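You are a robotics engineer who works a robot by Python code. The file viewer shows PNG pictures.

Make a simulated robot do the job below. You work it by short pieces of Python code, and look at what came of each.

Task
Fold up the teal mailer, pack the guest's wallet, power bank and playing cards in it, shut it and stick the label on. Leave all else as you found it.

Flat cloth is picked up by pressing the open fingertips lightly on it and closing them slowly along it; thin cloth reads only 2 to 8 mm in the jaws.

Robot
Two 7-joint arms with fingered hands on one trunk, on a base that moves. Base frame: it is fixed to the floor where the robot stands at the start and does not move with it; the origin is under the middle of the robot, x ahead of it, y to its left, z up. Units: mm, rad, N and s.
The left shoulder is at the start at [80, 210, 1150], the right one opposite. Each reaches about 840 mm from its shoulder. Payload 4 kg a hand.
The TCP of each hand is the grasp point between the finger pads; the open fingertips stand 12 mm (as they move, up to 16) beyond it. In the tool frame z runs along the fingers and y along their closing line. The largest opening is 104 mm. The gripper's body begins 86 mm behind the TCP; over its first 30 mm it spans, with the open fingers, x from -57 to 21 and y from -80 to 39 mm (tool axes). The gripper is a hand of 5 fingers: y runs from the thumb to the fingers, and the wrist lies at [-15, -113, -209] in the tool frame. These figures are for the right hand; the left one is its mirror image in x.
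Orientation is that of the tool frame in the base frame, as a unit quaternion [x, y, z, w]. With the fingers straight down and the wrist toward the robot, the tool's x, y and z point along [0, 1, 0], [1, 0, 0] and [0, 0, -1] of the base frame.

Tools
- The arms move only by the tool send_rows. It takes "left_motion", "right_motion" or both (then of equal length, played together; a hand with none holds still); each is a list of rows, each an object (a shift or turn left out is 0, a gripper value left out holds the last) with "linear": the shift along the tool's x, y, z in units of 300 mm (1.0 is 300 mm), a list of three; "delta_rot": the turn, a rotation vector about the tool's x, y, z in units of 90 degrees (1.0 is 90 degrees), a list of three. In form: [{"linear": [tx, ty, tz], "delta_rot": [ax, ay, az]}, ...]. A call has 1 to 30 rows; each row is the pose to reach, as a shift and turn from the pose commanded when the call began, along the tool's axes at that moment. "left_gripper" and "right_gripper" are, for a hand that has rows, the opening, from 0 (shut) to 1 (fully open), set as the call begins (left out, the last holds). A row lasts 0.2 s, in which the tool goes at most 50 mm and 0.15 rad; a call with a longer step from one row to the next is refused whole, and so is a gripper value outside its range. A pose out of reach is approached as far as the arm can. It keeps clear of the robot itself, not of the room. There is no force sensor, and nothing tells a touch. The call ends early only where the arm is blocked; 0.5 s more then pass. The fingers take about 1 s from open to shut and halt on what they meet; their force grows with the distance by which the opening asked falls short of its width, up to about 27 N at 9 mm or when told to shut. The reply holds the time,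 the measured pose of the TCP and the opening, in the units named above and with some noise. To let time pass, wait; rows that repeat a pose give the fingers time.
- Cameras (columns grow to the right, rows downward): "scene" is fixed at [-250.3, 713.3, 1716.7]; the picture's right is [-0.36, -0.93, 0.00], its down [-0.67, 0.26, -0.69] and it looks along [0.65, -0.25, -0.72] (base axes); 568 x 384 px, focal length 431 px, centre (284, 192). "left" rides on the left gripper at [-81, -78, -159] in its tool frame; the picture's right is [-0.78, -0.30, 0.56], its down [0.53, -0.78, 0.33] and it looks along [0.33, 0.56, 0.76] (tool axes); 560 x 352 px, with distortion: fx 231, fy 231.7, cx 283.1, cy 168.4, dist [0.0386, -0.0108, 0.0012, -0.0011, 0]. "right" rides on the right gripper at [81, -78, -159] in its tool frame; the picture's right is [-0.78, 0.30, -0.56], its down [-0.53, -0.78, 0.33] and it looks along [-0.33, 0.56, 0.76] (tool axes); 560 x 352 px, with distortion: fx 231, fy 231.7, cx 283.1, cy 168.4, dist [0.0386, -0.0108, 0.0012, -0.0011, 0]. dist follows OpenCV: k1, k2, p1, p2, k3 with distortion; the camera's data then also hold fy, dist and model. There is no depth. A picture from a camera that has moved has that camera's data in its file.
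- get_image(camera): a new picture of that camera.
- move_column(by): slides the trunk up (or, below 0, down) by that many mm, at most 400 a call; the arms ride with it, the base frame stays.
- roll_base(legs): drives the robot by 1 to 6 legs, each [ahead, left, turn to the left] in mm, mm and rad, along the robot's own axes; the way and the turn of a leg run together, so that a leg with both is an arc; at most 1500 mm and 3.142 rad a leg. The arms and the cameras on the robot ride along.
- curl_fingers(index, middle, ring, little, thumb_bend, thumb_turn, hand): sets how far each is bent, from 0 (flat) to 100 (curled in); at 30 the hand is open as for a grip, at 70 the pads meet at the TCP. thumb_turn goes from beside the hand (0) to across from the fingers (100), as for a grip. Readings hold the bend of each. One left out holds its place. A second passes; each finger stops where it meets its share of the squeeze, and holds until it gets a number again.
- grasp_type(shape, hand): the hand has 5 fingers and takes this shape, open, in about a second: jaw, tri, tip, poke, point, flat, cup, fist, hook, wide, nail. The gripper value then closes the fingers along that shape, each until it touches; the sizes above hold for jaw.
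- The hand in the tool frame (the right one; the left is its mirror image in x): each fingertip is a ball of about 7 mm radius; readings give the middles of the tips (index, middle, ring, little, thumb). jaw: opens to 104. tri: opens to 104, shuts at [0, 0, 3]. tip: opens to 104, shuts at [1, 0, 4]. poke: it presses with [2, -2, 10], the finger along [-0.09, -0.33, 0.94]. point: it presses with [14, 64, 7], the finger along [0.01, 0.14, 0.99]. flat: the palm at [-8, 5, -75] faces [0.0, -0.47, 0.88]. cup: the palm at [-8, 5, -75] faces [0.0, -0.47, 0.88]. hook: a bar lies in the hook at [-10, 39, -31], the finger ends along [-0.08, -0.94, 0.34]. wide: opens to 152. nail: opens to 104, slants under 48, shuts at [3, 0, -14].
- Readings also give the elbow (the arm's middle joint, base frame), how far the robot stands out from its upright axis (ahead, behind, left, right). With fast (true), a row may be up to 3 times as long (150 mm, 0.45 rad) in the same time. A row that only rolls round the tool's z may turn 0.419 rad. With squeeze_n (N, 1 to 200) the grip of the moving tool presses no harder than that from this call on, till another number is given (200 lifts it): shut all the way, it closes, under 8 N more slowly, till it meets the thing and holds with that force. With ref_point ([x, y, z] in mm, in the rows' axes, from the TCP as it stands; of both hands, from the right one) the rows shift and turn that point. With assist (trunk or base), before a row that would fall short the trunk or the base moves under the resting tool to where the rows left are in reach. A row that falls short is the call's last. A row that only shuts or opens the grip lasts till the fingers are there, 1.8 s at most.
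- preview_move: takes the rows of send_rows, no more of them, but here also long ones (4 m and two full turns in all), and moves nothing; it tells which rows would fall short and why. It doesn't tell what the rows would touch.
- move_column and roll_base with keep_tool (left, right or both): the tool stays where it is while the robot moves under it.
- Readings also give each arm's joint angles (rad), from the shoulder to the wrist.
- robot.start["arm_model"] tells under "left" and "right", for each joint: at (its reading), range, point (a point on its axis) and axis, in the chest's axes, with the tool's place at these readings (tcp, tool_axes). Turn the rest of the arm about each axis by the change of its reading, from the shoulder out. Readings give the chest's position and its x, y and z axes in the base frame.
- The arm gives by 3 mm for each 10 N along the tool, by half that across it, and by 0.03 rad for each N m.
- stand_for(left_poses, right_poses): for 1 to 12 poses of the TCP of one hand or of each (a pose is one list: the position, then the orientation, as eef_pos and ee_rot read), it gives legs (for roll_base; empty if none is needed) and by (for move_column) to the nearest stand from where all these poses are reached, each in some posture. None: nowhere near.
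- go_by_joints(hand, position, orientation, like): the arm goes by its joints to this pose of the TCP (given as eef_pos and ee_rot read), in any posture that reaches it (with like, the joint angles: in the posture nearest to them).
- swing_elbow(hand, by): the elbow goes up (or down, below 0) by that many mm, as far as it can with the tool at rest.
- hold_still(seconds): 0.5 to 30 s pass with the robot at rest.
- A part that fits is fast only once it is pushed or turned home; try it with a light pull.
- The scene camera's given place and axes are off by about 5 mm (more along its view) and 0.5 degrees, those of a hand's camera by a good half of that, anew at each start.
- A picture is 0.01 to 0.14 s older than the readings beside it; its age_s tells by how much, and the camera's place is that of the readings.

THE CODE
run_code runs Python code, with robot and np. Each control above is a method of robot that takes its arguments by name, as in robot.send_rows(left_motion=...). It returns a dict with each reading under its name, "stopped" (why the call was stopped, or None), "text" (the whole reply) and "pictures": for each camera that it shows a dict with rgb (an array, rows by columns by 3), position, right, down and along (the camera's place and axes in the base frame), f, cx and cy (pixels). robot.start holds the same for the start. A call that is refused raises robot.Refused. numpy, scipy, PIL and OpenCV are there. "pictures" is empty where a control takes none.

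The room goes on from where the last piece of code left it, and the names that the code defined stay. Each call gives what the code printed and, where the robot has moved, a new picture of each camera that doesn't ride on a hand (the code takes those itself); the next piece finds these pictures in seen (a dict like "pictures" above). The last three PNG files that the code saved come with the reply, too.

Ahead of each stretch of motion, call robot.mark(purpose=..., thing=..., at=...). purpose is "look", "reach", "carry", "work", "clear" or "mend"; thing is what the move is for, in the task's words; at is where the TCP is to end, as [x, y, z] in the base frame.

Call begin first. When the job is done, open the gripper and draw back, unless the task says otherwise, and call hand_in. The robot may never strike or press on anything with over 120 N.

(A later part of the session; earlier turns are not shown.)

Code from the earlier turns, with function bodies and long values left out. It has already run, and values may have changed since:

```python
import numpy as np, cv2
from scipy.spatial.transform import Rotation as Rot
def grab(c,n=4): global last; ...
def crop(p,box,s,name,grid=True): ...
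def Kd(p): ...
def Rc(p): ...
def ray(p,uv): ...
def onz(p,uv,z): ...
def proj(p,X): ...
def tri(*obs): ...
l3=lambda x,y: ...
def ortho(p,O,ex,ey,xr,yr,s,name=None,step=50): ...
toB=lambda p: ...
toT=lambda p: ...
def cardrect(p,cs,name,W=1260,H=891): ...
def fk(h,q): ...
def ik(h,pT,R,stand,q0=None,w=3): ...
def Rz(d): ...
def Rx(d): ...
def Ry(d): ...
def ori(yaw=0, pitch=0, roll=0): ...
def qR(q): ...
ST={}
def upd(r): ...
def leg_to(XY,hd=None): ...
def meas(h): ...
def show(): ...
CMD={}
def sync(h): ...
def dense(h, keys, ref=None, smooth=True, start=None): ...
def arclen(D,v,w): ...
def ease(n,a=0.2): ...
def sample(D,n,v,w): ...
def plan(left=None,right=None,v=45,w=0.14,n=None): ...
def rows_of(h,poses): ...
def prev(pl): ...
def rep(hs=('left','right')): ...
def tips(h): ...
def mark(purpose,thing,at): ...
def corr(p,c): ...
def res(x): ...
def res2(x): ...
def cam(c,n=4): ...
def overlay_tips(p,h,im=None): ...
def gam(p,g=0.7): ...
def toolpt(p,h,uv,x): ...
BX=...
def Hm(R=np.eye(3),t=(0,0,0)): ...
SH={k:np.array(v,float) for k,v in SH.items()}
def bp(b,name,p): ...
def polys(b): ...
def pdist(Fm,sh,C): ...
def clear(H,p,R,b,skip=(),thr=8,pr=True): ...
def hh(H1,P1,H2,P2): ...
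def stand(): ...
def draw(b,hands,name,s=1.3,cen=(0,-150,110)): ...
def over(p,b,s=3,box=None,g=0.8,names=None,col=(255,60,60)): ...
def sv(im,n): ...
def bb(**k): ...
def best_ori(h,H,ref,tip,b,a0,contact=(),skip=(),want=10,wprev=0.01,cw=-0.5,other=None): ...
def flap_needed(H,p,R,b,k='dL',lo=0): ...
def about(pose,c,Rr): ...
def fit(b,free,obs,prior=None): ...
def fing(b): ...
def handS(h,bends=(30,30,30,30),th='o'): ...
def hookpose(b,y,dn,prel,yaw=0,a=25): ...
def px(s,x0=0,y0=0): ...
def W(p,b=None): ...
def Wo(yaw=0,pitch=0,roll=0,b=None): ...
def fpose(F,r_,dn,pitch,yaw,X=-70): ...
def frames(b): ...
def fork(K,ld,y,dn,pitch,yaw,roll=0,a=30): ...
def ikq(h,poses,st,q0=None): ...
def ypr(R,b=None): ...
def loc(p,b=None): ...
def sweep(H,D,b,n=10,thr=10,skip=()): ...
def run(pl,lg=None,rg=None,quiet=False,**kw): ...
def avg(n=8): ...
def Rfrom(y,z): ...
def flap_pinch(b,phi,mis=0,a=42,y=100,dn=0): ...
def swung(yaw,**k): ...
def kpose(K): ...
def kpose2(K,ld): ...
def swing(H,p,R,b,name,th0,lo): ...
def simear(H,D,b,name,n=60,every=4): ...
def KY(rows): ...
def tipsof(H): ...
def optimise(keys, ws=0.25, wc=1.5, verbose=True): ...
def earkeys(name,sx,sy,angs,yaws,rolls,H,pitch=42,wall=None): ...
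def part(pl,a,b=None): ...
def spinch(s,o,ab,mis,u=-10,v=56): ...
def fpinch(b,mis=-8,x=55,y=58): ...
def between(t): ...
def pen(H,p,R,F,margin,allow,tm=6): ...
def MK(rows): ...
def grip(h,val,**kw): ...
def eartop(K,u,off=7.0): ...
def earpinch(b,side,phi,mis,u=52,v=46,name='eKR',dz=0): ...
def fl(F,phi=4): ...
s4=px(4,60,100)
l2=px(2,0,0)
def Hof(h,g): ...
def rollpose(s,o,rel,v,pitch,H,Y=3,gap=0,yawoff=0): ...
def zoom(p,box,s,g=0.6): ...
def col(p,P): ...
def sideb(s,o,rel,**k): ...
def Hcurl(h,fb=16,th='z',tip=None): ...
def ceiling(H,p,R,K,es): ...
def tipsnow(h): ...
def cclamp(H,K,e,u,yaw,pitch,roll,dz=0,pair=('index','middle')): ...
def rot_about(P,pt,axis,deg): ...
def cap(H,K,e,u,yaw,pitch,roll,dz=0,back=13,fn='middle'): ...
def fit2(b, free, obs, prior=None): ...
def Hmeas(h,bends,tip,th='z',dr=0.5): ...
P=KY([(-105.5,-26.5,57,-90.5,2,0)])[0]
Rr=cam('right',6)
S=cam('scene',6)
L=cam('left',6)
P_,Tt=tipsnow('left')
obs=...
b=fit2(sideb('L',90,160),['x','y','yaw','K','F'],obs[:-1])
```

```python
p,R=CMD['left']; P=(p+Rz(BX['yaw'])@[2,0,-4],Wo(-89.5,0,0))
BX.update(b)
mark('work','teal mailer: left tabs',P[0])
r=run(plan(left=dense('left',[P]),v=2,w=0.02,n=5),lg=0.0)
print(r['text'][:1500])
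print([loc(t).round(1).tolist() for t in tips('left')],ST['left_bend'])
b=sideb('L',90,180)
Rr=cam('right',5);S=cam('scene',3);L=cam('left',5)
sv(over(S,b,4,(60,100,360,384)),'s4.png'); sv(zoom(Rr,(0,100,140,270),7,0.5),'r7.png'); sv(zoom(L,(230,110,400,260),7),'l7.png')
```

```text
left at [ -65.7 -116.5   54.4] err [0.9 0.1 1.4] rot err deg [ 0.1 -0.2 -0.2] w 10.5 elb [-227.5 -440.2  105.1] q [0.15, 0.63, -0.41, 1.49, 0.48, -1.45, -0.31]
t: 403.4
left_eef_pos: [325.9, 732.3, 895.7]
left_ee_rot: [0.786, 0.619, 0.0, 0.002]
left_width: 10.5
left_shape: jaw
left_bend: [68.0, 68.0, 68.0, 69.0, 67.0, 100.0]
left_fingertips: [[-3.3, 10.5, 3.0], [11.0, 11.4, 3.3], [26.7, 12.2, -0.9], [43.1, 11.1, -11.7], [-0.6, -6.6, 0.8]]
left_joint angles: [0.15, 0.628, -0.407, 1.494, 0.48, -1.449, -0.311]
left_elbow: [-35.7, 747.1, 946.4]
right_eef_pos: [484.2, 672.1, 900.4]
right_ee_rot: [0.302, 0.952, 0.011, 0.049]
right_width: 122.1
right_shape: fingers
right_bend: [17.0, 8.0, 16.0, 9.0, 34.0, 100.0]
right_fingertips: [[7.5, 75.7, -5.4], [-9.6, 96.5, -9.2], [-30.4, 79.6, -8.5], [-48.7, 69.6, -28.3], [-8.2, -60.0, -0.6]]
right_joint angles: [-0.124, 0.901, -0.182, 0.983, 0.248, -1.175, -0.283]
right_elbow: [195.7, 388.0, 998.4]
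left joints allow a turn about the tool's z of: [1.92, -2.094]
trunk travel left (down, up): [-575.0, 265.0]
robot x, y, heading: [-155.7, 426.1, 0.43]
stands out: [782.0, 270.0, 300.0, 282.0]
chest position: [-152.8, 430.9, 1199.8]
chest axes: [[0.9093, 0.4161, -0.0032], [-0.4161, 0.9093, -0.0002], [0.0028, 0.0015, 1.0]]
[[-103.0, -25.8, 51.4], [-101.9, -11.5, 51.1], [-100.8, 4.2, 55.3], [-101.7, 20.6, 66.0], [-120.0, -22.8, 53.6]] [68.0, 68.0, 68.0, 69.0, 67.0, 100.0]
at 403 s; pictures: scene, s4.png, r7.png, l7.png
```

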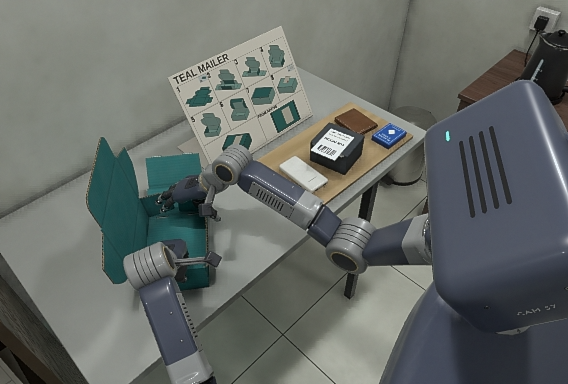

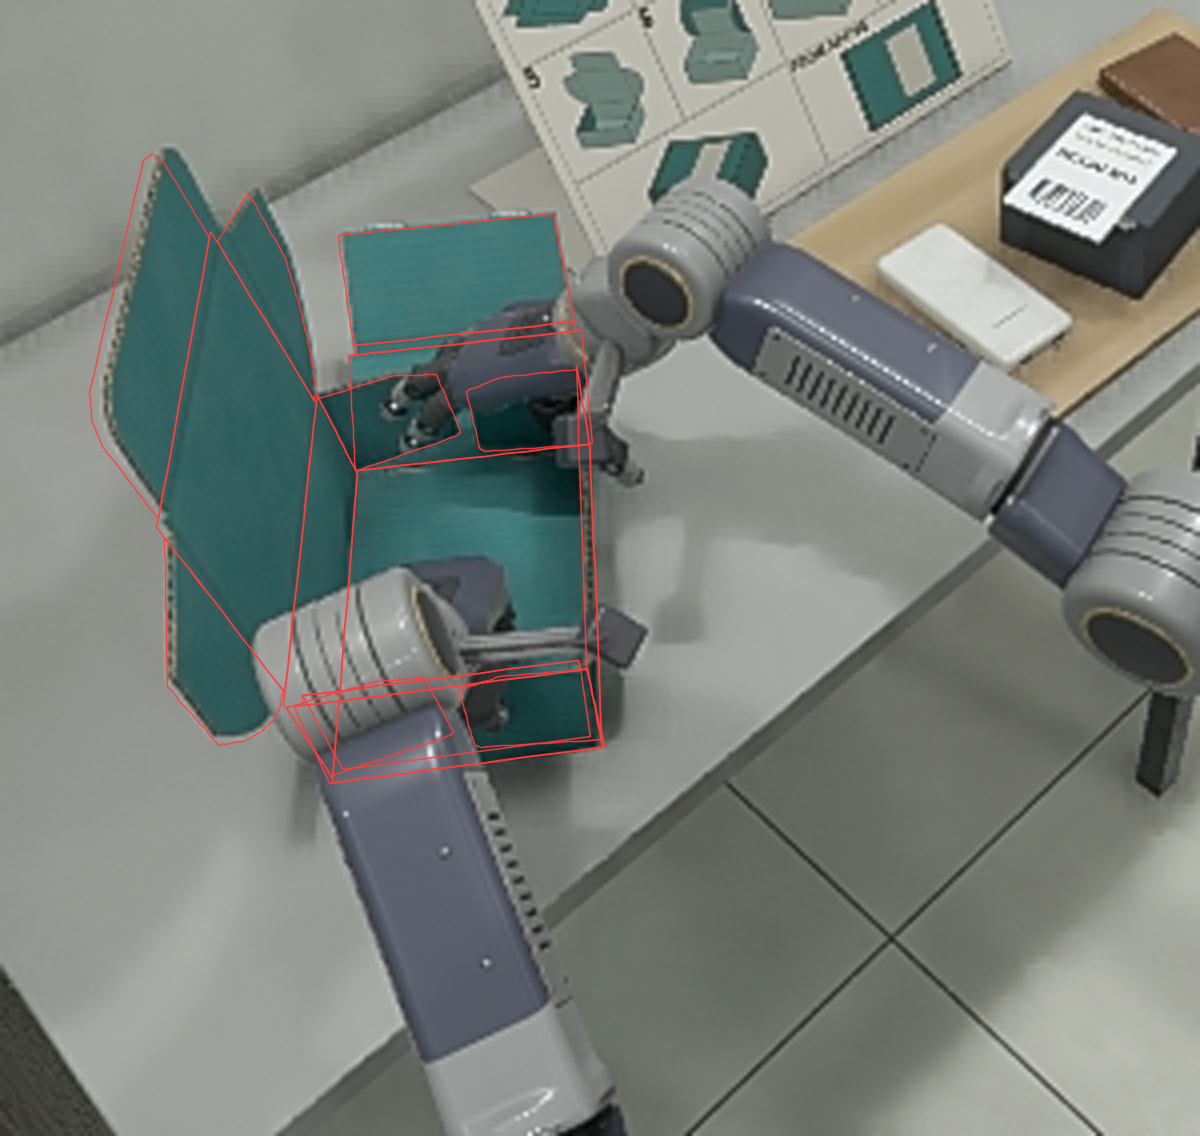

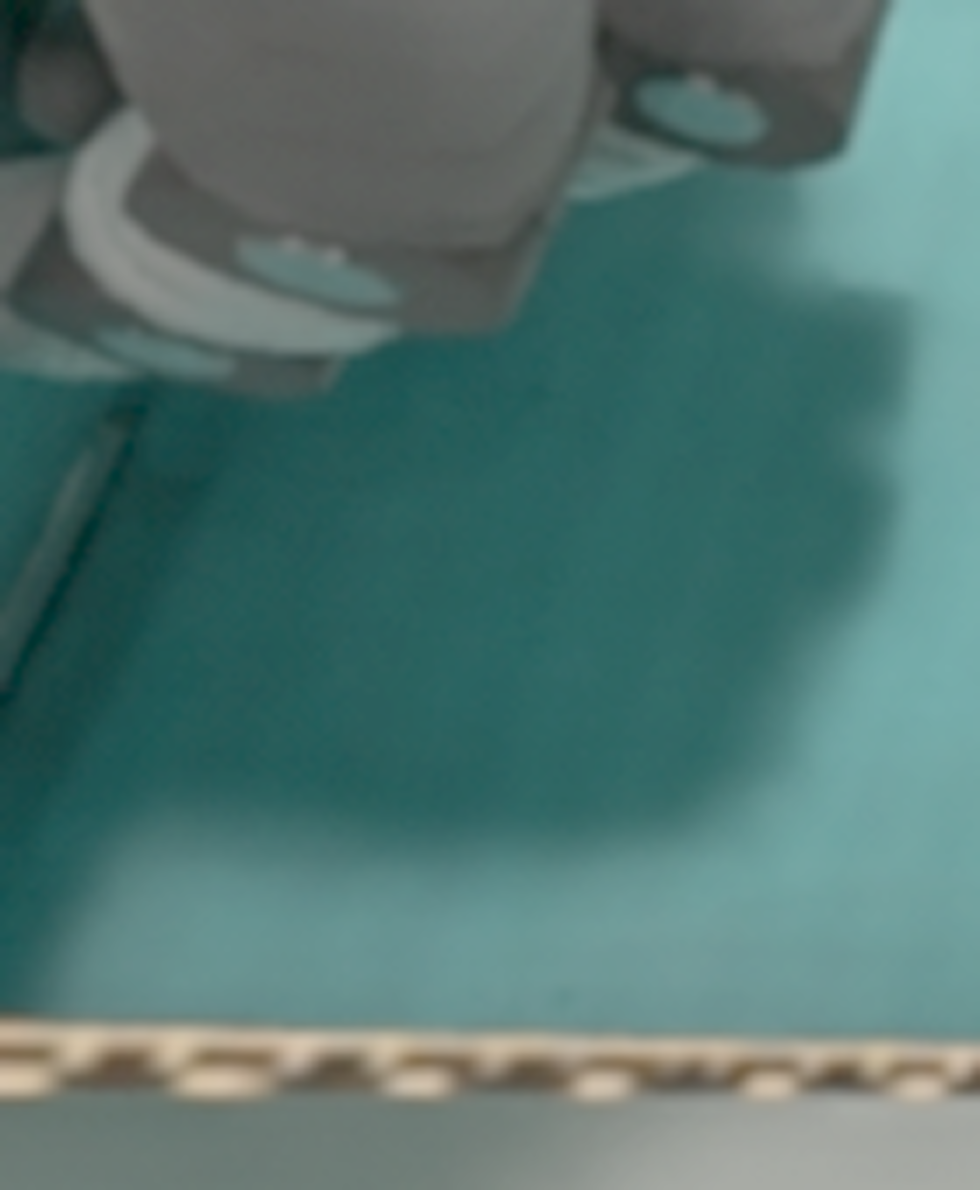

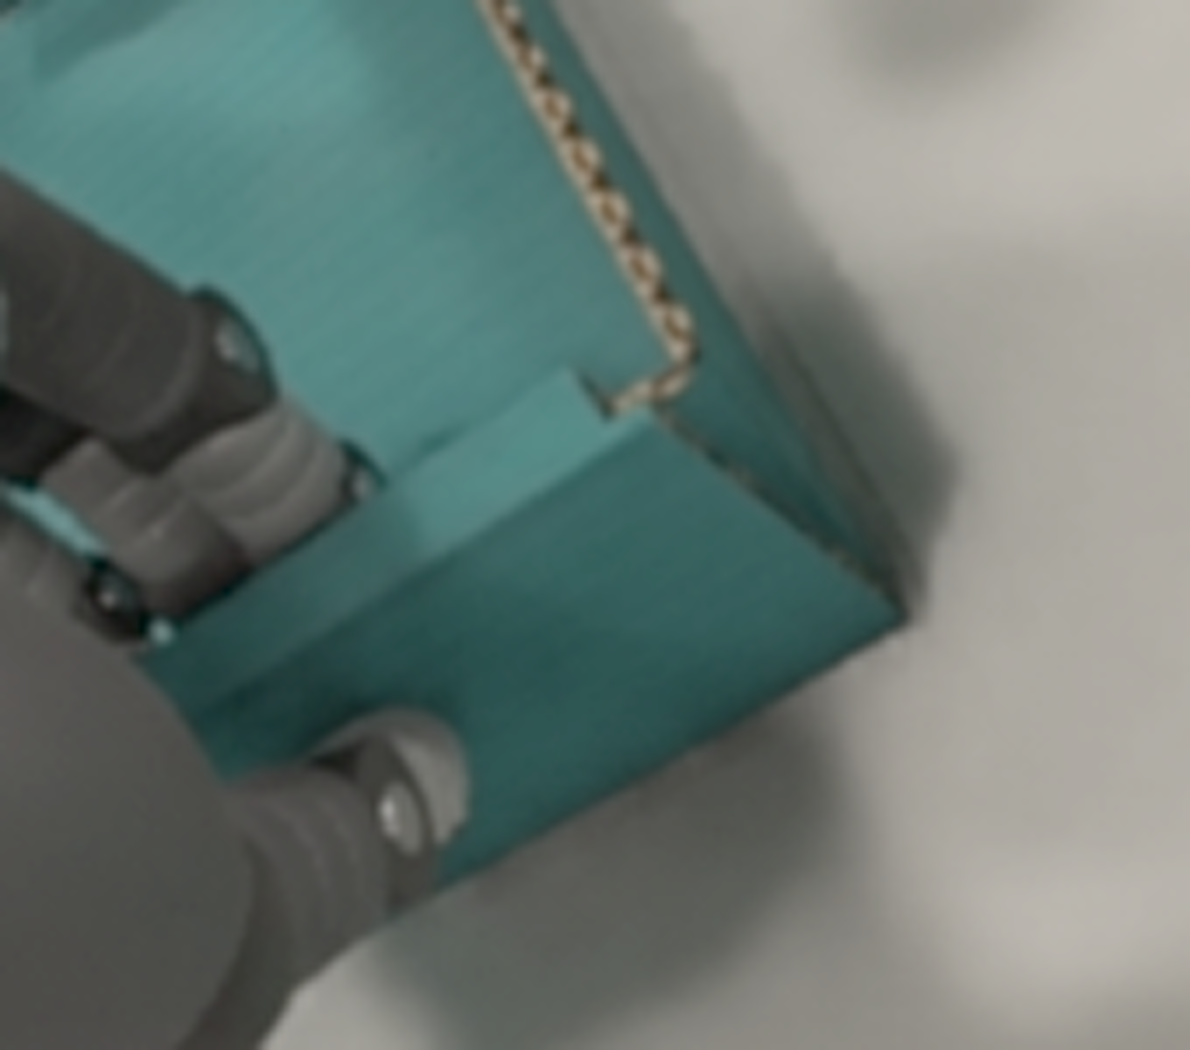

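```python
l7=px(7,230,110); r7=px(7,0,100)
sv(over(L,b,2),'l2.png'); sv(over(Rr,b,2),'r2.png')
obs=[(S,'iR',(-70.5,77),s4(337,234)),(S,'iR',(70.5,77),s4(551,215)),(S,'dR',(70,117),s4(255,188)),(S,'dL',(-70,117),s4(171,679)),(L,'oL',(-76,0),l7(905,613)),(L,'oL',(-76,79.5),l7(647,408)),(L,'F',(115,79),l7(692,360))]
b2=fit2(b,['x','y','yaw','K','F','rl','z'],obs,prior={'rl':3,'z':5}); print(loc(bp(b2,'floor',(-118,0,0)),b2),loc(bp(b2,'floor',(118,0,0)),b2))
im=over(Rr,b2,7,(0,100,140,270),g=0.5,names=('iL','floor')); sv(im,'r7.png')
for X in (-112,-108,-104,-100):
    print(X,((proj(Rr,toB(np.array([bp(b2,'floor',(X,y,1)) for y in (-56,-26)])))-[0,100]+.5)*7).round(0).tolist())
```

```text
{'x': -15.3, 'y': -7.4, 'yaw': 52.8, 'K': 86.0, 'F': 86.1, 'rl': 0.1, 'z': -2.6} rms 0.28
[-118.     0.    -0.9] [118.   -0.   -1.3]
-112 [[-64.0, 775.0], [103.0, 437.0]]
-108 [[11.0, 782.0], [169.0, 448.0]]
-104 [[83.0, 788.0], [234.0, 459.0]]
-100 [[153.0, 794.0], [296.0, 470.0]]
at 403 s; pictures: l2.png, r2.png, r7.png
```

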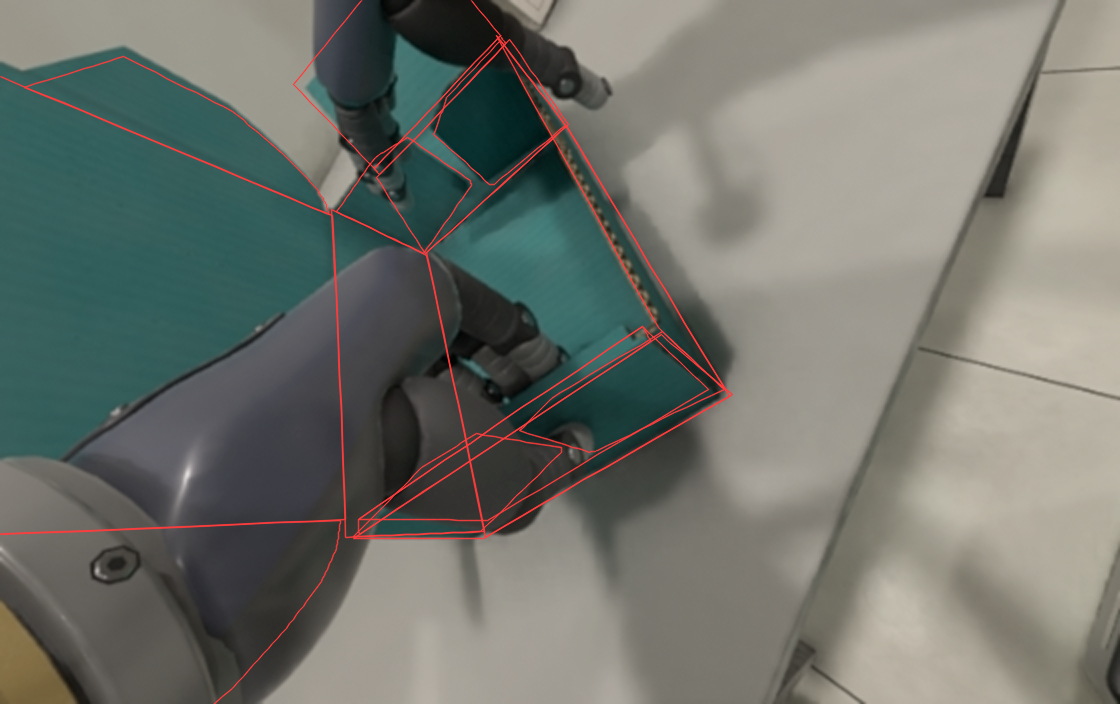

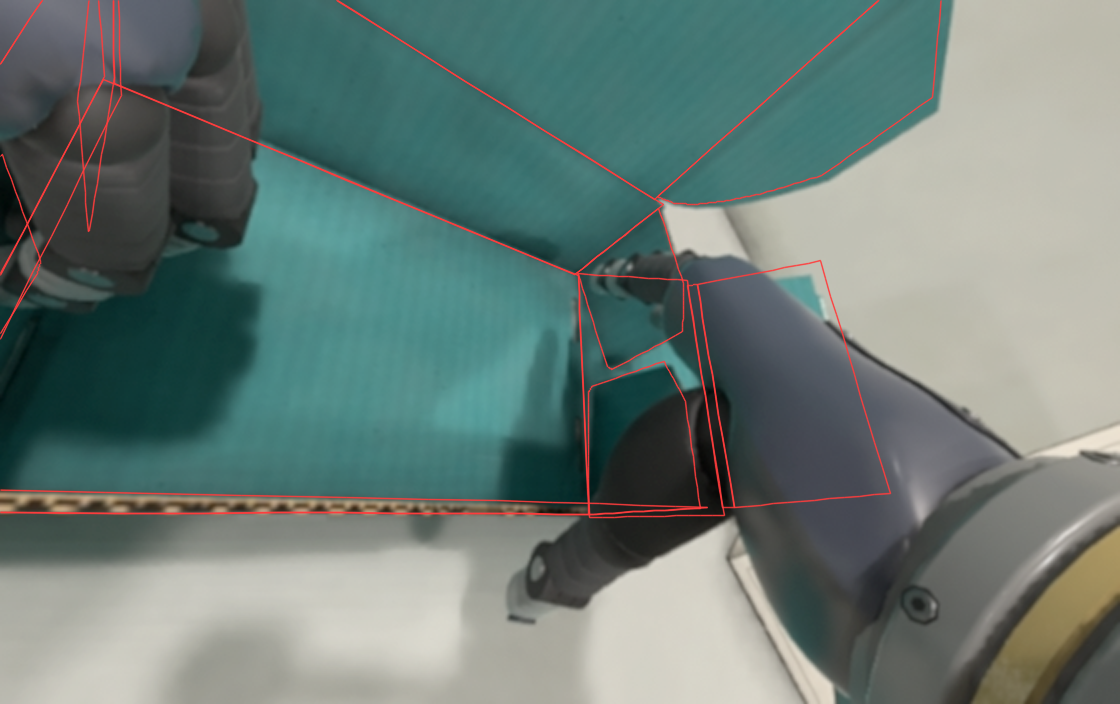

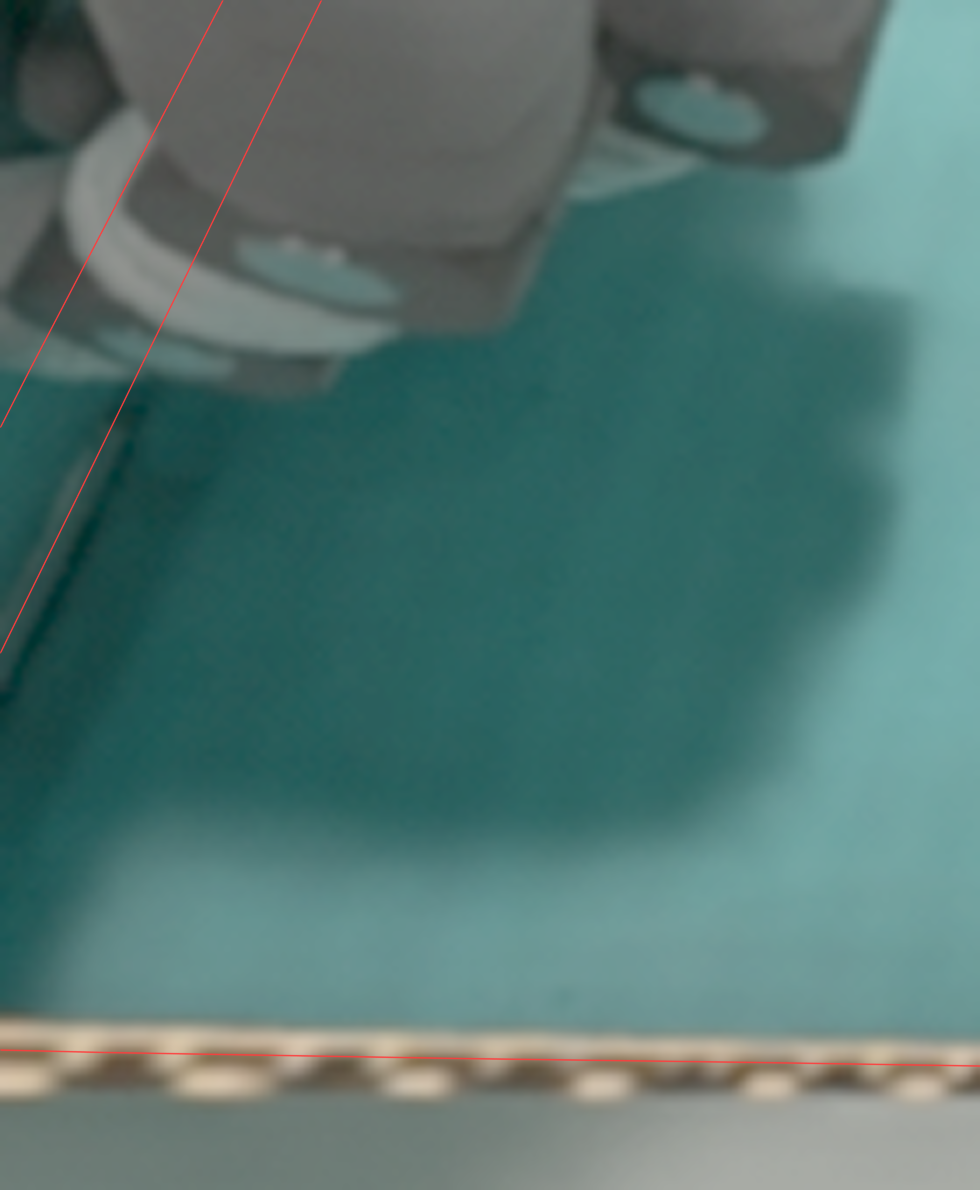

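```python
BX.update(b2); BX.update(z=0,rl=0,x=-15.0,y=-9.5,lid=-2,oL=90,sL=90,iL=90,eFL=90,eKL=90,eKR=78)
LG=(loc(CMD['left'][0]),Rz(-BX['yaw'])@CMD['left'][1]); print(LG[0],ypr(CMD['left'][1],BX))
HR56=Hof('right',0.56); BX0=dict(BX)
for x,y,yaw in ((-70,-100,-8),(-60,-100,-20),(-60,-100,5)):
    BX.update(x=x,y=y,yaw=yaw); print('==',x,y,yaw)
    ikq('left',[('hold',(W(LG[0]),Rz(yaw)@LG[1]))],stand(),ST['left_joint angles'])
    ikq('right',[(str(r[:2]),rollpose('R',*r,HR56,Y=0)[0]) for r in ((30,34,64,45),(55,45,58,38),(89,88,50,22),(90,135,48,8))]+[('pinch',KY([(114,0,45,90,0,0)])[0])],stand(),ST['right_joint angles'])
BX.update(BX0)
```

```text
[-116.5  -23.6   53. ] [-90.3   0.    0. ]
== -70 -100 -8
   hold err 0 [0.56, 1.26, -1.28, 0.77, 1.79, -1.54, -1.57] elb [-365. -369.  262.] wr [-299.  -76.  262.] d 542
   (30, 34) err 0 [0.73, 0.82, -0.8, 0.85, 1.99, -1.58, -1.63] elb [ 374. -451.  145.] wr [ 411. -152.  144.] d 530
   (55, 45) err 0 [0.66, 0.85, -0.84, 1.07, 1.88, -1.42, -1.39] elb [ 369. -437.  152.] wr [ 341. -143.  207.] d 495
   (89, 88) err 0 [0.43, 0.95, -0.95, 1.11, 1.64, -1.22, -1.13] elb [ 338. -391.  174.] wr [ 214. -125.  238.] d 490
   (90, 135) err 0 [0.4, 1.05, -1.11, 1.08, 1.54, -1.21, -1.0] elb [ 340. -371.  201.] wr [ 180. -120.  245.] d 494
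   pinch err 0 [0.36, 1.12, -1.19, 1.06, 1.49, -1.23, -0.92] elb [ 336. -357.  221.] wr [ 157. -117.  254.] d 498
== -60 -100 -20
   hold err 0 [0.31, 1.33, -1.16, 0.35, 1.71, -1.7, -1.9] elb [-302. -328.  280.] wr [-279.  -29.  262.] d 584
   (30, 34) err 0 [1.05, 0.52, -0.88, 1.34, 1.81, -1.43, -1.44] elb [ 350. -543.   92.] wr [ 400. -251.  144.] d 445
   (55, 45) err 0 [0.9, 0.62, -0.92, 1.48, 1.69, -1.26, -1.18] elb [ 362. -509.  108.] wr [ 333. -227.  207.] d 416
   (89, 88) err 0 [0.59, 0.83, -1.04, 1.4, 1.44, -1.07, -0.84] elb [ 357. -431.  148.] wr [ 212. -183.  238.] d 433
   (90, 135) err 0 [0.54, 0.97, -1.19, 1.35, 1.35, -1.1, -0.67] elb [ 365. -401.  182.] wr [ 180. -172.  245.] d 444
   pinch err 0 [0.49, 1.06, -1.27, 1.31, 1.33, -1.14, -0.58] elb [ 362. -380.  206.] wr [ 159. -164.  254.] d 452
== -60 -100 5
   hold err 0 [0.74, 1.18, -1.31, 1.11, 1.71, -1.38, -1.23] elb [-396. -408.  240.] wr [-288. -128.  262.] d 489
   (30, 34) err 19 [0.35, 1.21, 0.01, 0.03, 1.27, -1.86, -1.99] elb [ 316. -342.  234.] wr [416. -69. 156.] d 599
   (55, 45) err 0 [0.33, 1.16, -0.63, 0.35, 1.86, -1.75, -1.74] elb [ 322. -348.  226.] wr [350. -49. 207.] d 584
   (89, 88) err 0 [0.26, 1.11, -0.86, 0.68, 1.77, -1.46, -1.47] elb [ 305. -348.  215.] wr [222. -60. 238.] d 552
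   (90, 135) err 0 [0.24, 1.16, -1.02, 0.71, 1.67, -1.4, -1.38] elb [ 305. -340.  230.] wr [188. -63. 245.] d 549
   pinch err 0 [0.22, 1.2, -1.11, 0.72, 1.61, -1.38, -1.3] elb [ 301. -333.  242.] wr [165. -65. 254.] d 547
at 403 s; pictures: none, as the robot has not moved
```

```python
B1=dict(BX); B1.update(x=-70,y=-100,yaw=-5)
def boxat(t,b0,b1):
    d=dict(b0); s=t
    for k in('x','y','yaw'): d[k]=b0[k]+(b1[k]-b0[k])*s
    return d
n=16; ts=ease(n); print(np.round(ts,2))
Lp=[(W(LG[0],boxat(t,BX,B1))+[0,0,0.5],Rz(boxat(t,BX,B1)['yaw'])@LG[1]) for t in ts]
p,R=CMD['right']; Pup=(p+[3,-6,62],R)
BX.update(B1); Pst,_=rollpose('R',30,34,64,45,HR56,Y=-12,gap=22); k1=(W((235,-30,165)),Wo(75,28,0)); k2=(W((296,-14,115)),Wo(88,43,0)); BX.update(BX0)
DR=dense('right',[(np.array([140,-70,165.]),ori(50,14,0)),k1,k2,Pst],start=Pup)
Rp=sample(DR,n,45,0.14); print('steps',max(np.linalg.norm(a[0]-c[0]) for a,c in zip([Pup]+Rp,Rp)),max(Rot.from_matrix(a[1].T@c[1]).magnitude() for a,c in zip([Pup]+Rp,Rp)))
HL0=Hof('left',0.05)
for t,a,c in zip(ts,Lp,Rp):
    bt=boxat(t,BX,B1); Pq=np.vstack(list(polys(bt).values())); dc=np.min(np.hypot(np.maximum(215-Pq[:,0],0),np.maximum(125+0.57*Pq[:,2]*0-Pq[:,1],0)))
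    print(round(t,2),c[0].round(0),clear(HR56,*c,bt,thr=25),'|',clear(HL0,*a,bt,skip=tuple(SH),thr=40),hh(HR56,c,HL0,a)[0],'card',round(dc))
prev({'left':[CMD['left']]+Lp,'right':[Pup]+Rp})
```

```text
[0.  0.1 0.1 0.2 0.3 0.4 0.4 0.5 0.6 0.7 0.7 0.8 0.9 0.9 1.  1. ]
steps 28.77728208403506 0.09647326020418352
0.04 [ 71. -10. 129.]  |  105 card 36
0.09 [ 88. -20. 139.]  |  134 card 39
0.15 [108. -34. 151.]  |  158 card 50
0.22 [126. -50. 160.]  |  174 card 69
0.29 [138. -67. 165.]  |  188 card 89
0.37 [145. -86. 165.]  |  197 card 95
0.44 [ 149. -110.  165.]  |  206 card 87
0.51 [ 153. -133.  165.]  |  217 card 84
0.58 [ 158. -148.  165.]  |  230 card 86
0.65 [ 166. -150.  164.]  |  247 card 94
0.72 [ 187. -148.  154.]  |  275 card 107
0.79 [ 210. -144.  138.]  | shelf:35(wrist) 304 card 124
0.87 [ 223. -140.  118.]  | shelf:29(wrist) 325 card 143
0.93 [ 219. -138.   95.] iR:22(index3) | shelf:25(wrist) 326 card 160
0.97 [ 210. -137.   78.] iR:21(index3) | shelf:22(wrist) 322 card 171
1.0 [ 203. -136.   67.] iR:22(index3) | shelf:21(wrist) 319 card 177
preview 17 rows: every row is in reach
left fingertips at the last pose, as now bent (base frame): [[280.0, 833.0, 892.0], [293.0, 838.0, 892.0], [309.0, 842.0, 896.0], [324.0, 848.0, 907.0], [277.0, 851.0, 894.0]]
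right fingertips at the last pose, as now bent (base frame): [[395.0, 524.0, 966.0], [408.0, 541.0, 982.0], [430.0, 537.0, 969.0], [455.0, 523.0, 978.0], [441.0, 443.0, 865.0]]
at 403 s; pictures: scene
```

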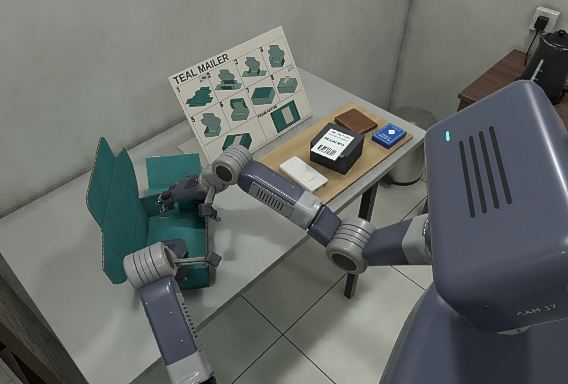

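```python
B1.update(x=-64)
Lp=[(W(LG[0],boxat(t,BX,B1))+[0,0,0.3],Rz(boxat(t,BX,B1)['yaw'])@LG[1]) for t in ts]
BX.update(B1); k1=(W((235,-30,165)),Wo(75,28,0)); k2=(W((296,-14,120)),Wo(88,43,0)); BX.update(BX0)
Rp=sample(dense('right',[(np.array([140,-70,165.]),ori(50,14,0)),k1,k2],start=Pup),n,45,0.14)
mark('clear','teal mailer',Pup[0])
run(plan(right=dense('right',[Pup])),quiet=True)
mark('carry','teal mailer',Lp[-1][0])
run({'left':Lp,'right':Rp},rg=0.56)
BX.update(B1)
Rr=cam('right',4);S=cam('scene',4);L=cam('left',4)
sv(over(S,BX,4,(60,100,360,384)),'s4.png'); sv(over(Rr,BX,2),'r2.png'); sv(over(L,BX,2),'l2.png')
```

```text
left at [-179.9 -112.4   55. ] err [2.3 1.  1.7] rot err deg [ 0.1 -0.  -0. ] w 7.3 elb [-286.7 -379.9  178.6] q [0.34, 0.99, -0.4, 0.87, 1.0, -1.83, -1.54]
right at [ 229.7 -140.3  118.3] err [ 0.1 -0.6 -1.7] rot err deg [ 0.1 -0.1 -0.1] w 58.0 elb [ 317.3 -418.8  137.8] q [0.49, 0.81, -0.0, 0.89, 1.43, -1.95, -1.5]
at 409 s; pictures: scene, s4.png, r2.png, l2.png
```

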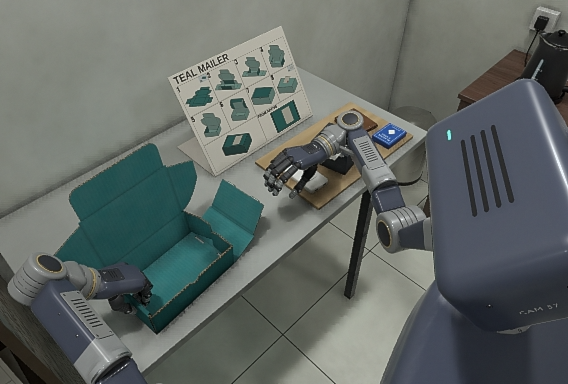

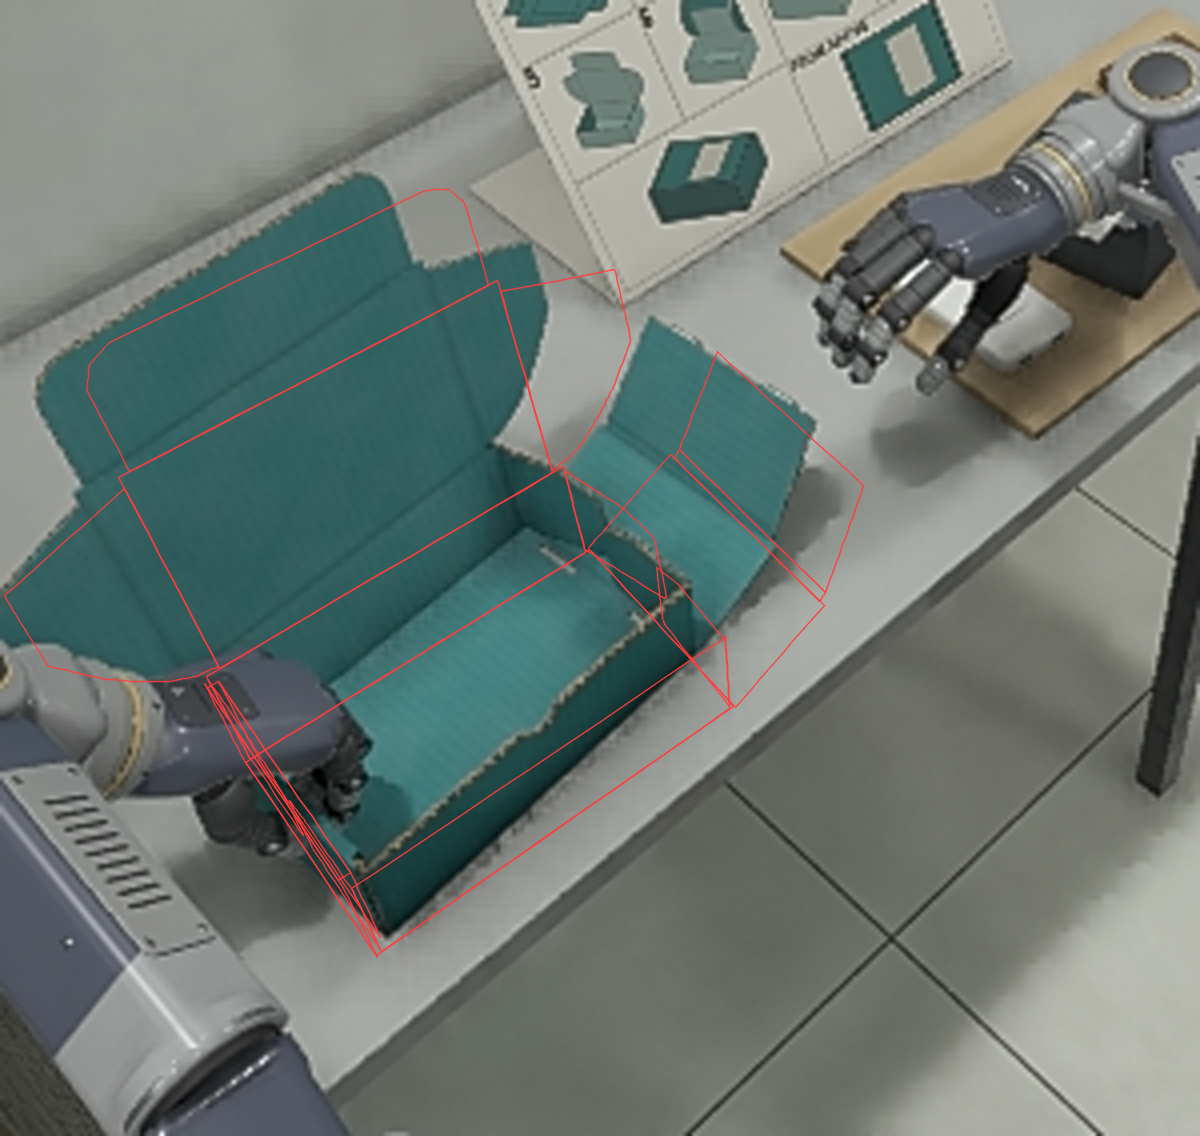

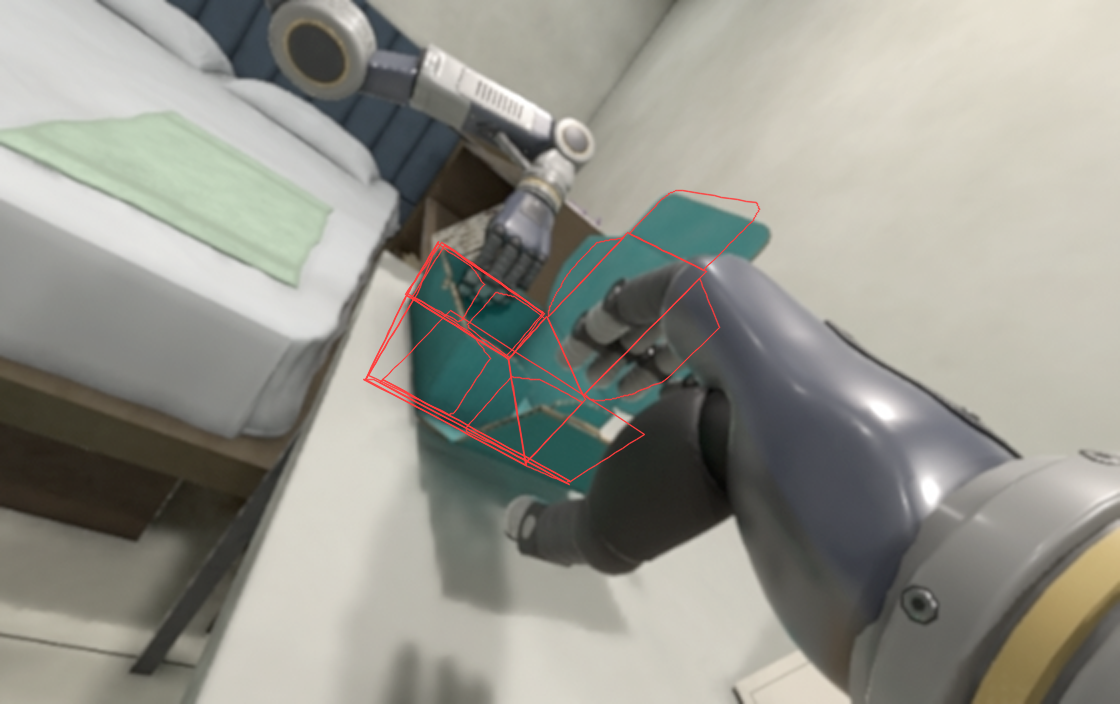

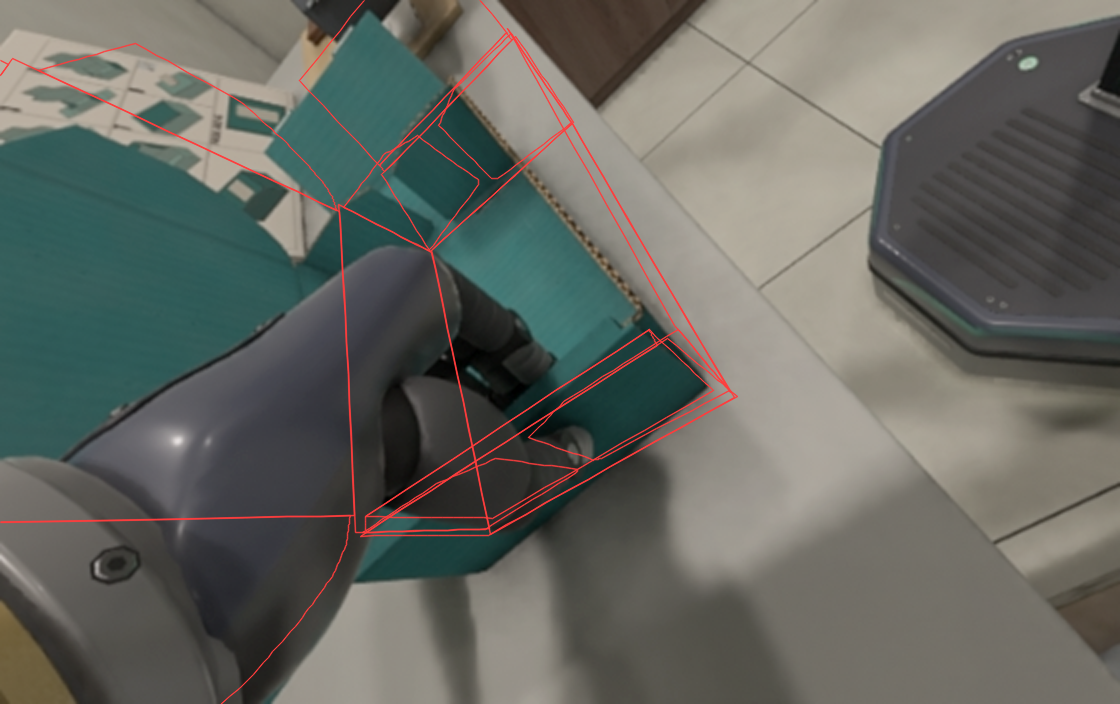

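```python
obs=[(S,'iR',(-70.5,77),s4(652,316)),(S,'iR',(70.5,77),s4(816,425)),(S,'dR',(70,117),s4(528,243)),(S,'F',(-115,79),s4(689,587)),(S,'F',(115,79),s4(358,866)),(S,'floor',(-116,-77),s4(386,935)),(S,'floor',(114,75.6),s4(523,529)),(S,'K',(114,78),s4(497,445)),(L,'oL',(-76,0),l2(706,386)),(L,'oL',(76,0),l2(485,570)),(L,'F',(115,79),l2(641,310)),(L,'iR',(-70.5,77),l2(267,151)),(L,'iR',(70.5,77),l2(372,12))]
b=fit2(bb(yaw=6,y=-75),['x','y','yaw','K','F','lid','oR','relR'],obs); BX.update(b)
sv(over(S,BX,4,(60,100,360,384)),'s4.png'); sv(over(Rr,BX,2),'r2.png'); sv(over(L,BX,2),'l2.png')
print([loc(t).round(1).tolist() for t in tips('left')],ypr(CMD['left'][1],BX),ST['left_bend'])
print(robot.start['arm_model']['right'])
```

```text
{'x': -66.2, 'y': -73.0, 'yaw': 4.5, 'K': 88.0, 'F': 84.7, 'lid': -5.4, 'oR': 24.9, 'relR': 30.6} rms 0.8
[[-106.4, -32.8, 52.0], [-105.8, -19.4, 53.3], [-105.0, -4.9, 57.6], [-102.1, 10.6, 67.4], [-124.7, -27.4, 52.9]] [-99.8   0.    0. ] [68.0, 70.0, 71.0, 71.0, 67.0, 100.0]
{'at': [0.85992, 0.97128, -0.69063, 1.67028, 0.68818, -1.69384, 0.1494], 'range': [[-1.8675, 1.8675], [-1.15192, 2.16421], [-2.56563, 2.56563], [0.03491, 2.56563], [-2.86234, 2.86234], [-2.00713, 2.00713], [-3.00197, 3.00197]], 'point': [[77.6, -210.5, 70.2], [77.7, -210.4, 0.2], [126.3, -266.7, -50.5], [224.3, -399.8, -181.6], [280.0, -373.4, -105.3], [424.4, -343.3, 35.6], [466.7, -343.3, -20.2]], 'axis': [[0.002, 0.0004, -1.0], [-0.7578, -0.6525, -0.0018], [0.5398, -0.6255, -0.5634], [-0.3507, -0.7755, 0.5249], [0.7079, 0.1474, 0.6908], [0.1185, -0.9889, 0.0896], [0.6042, 0.0002, -0.7969]], 'slides': [False, False, False, False, False, False, False], 'tcp': [538.5, -328.2, -173.3], 'tool_axes': [[0.0001, 1.0, 0.0004], [1.0, -0.0001, 0.003], [0.003, 0.0004, -1.0]]}
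at 409 s; pictures: s4.png, r2.png, l2.png
```

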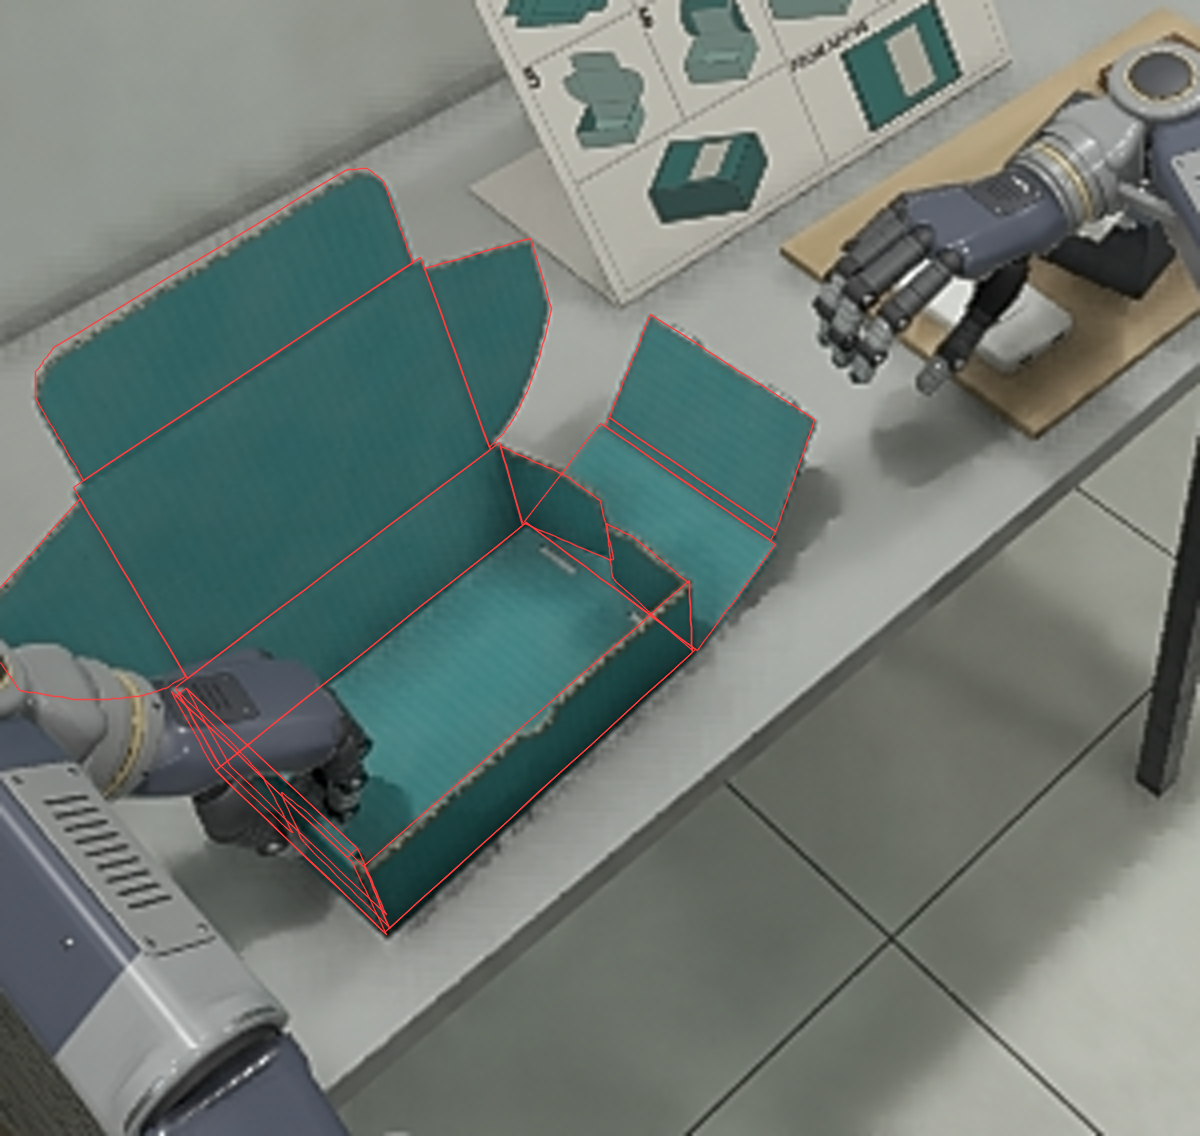

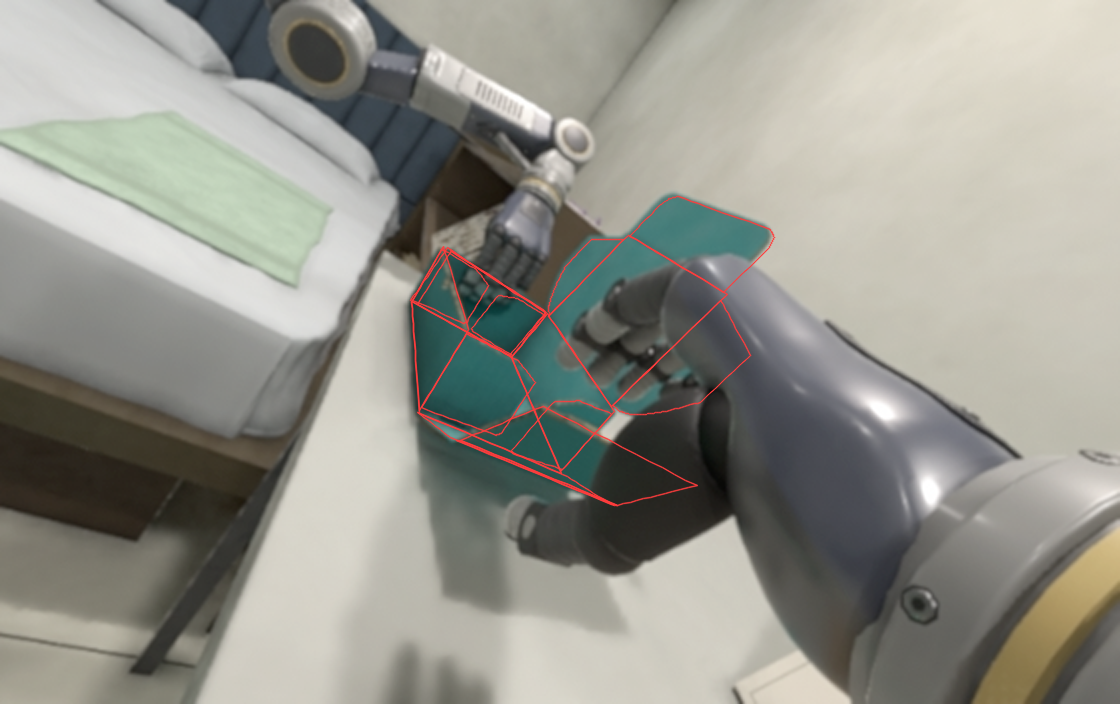

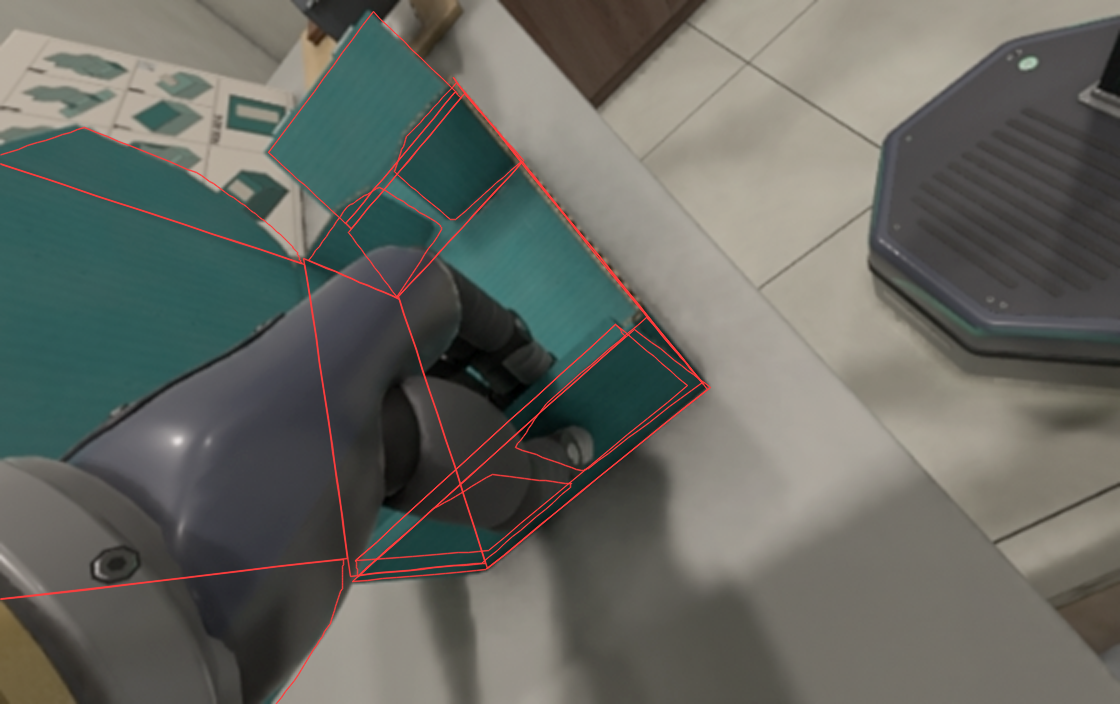

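```python
YR=-22
rk=[(25,31,66,46,-9,14),(25,31,66,46,-9,0),(40,37,62,42,-8,0),(55,45,58,38,-7,0),(68,53,56,34,-6,0),(78,63,54,30,-5,0),(85,75,52,26,-4,0),(89.5,88,50,22,-3,0),(90.5,100,49,19,-3,0),(90.5,111,48,16,-2,0),(90.5,122,47,13,-2,0)]
PK=[]
for o,rel,v,pt,yo,gap in rk:
    P,b=rollpose('R',o,rel,v,pt,HR56,Y=YR,gap=gap,yawoff=yo); PK.append(P)
    print((o,rel),loc(P[0]).round(0),'thumb',loc(P[0]+P[1]@tipsof(HR56)['thumb'][:3]).round(0),clear(HR56,*P,b,thr=14),hh(HR56,P,HL0,CMD['left'])[0])
pre=(W((285,YR,88)),PK[0][1])
Da=dense('right',[pre]+PK[:2]); sweep(HR56,Da,BX,n=7,thr=16)
Db=dense('right',PK[2:],start=PK[1])
pa=plan(right=Da,v=25); pb=plan(right=Db,v=20,w=0.1); plr={'right':pa['right']+pb['right']}; prev(plr)
```

```text
(25, 31) [278. -22.  58.] thumb [302. -26.  30.] iR:13(index3) 319
(25, 31) [267. -22.  66.] thumb [290. -26.  37.] iR:-1(index3) 308
(40, 37) [234. -22.  95.] thumb [259. -26.  69.] iR:-1(index3) 271
(55, 45) [194. -22. 112.] thumb [221. -25.  87.] iR:-1(index3) 230
(68, 53) [158. -22. 117.] thumb [187. -25.  94.] iR:-1(index3) 192
(78, 63) [129. -22. 111.] thumb [159. -25.  90.] iR:-0(index3) 163
(85, 75) [110. -22.  99.] thumb [142. -24.  81.] oR:8(thumb3) sR:8(thumb3) iR:-0(index3) 144
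(89.5, 88) [100. -22.  86.] thumb [133. -24.  70.] eFR:6(thumb3) oR:5(thumb3) sR:9(thumb3) iR:-0(index3) 134
(90.5, 100) [ 98. -22.  76.] thumb [132. -24.  62.] eFR:5(thumb3) oR:6(thumb3) sR:12(thumb3) iR:-0(middle3) 133
(90.5, 111) [100. -22.  68.] thumb [135. -23.  56.] eFR:8(thumb3) oR:8(thumb3) iR:-0(middle3) 135
(90.5, 122) [104. -22.  61.] thumb [139. -23.  51.] eFR:12(thumb3) oR:12(thumb3) iR:-0(middle3) 138
   0 [290. -90. 120.] 
   66 [290. -61. 116.] 
   133 [289. -39. 108.] 
   200 [287. -25.  97.] 
   266 [284. -22.  84.] iR:9(index3)
   332 [280. -22.  60.] iR:13(index3)
   399 [267. -22.  66.] iR:-2(index3)
preview 19 rows: right hand would fall short: row 4, 5, 6 (row 4: joint 4 at its end (1 is at the shoulder); short by 9.0 mm and 0.017 rad; another posture of the arm reaches the last pose; with assist the robot looks for a place from which the rows are in reach)
right fingertips at the last pose, as now bent (base frame): [[375.0, 679.0, 906.0], [390.0, 687.0, 906.0], [405.0, 694.0, 911.0], [419.0, 700.0, 923.0], [412.0, 618.0, 891.0]]
at 409 s; pictures: scene
```

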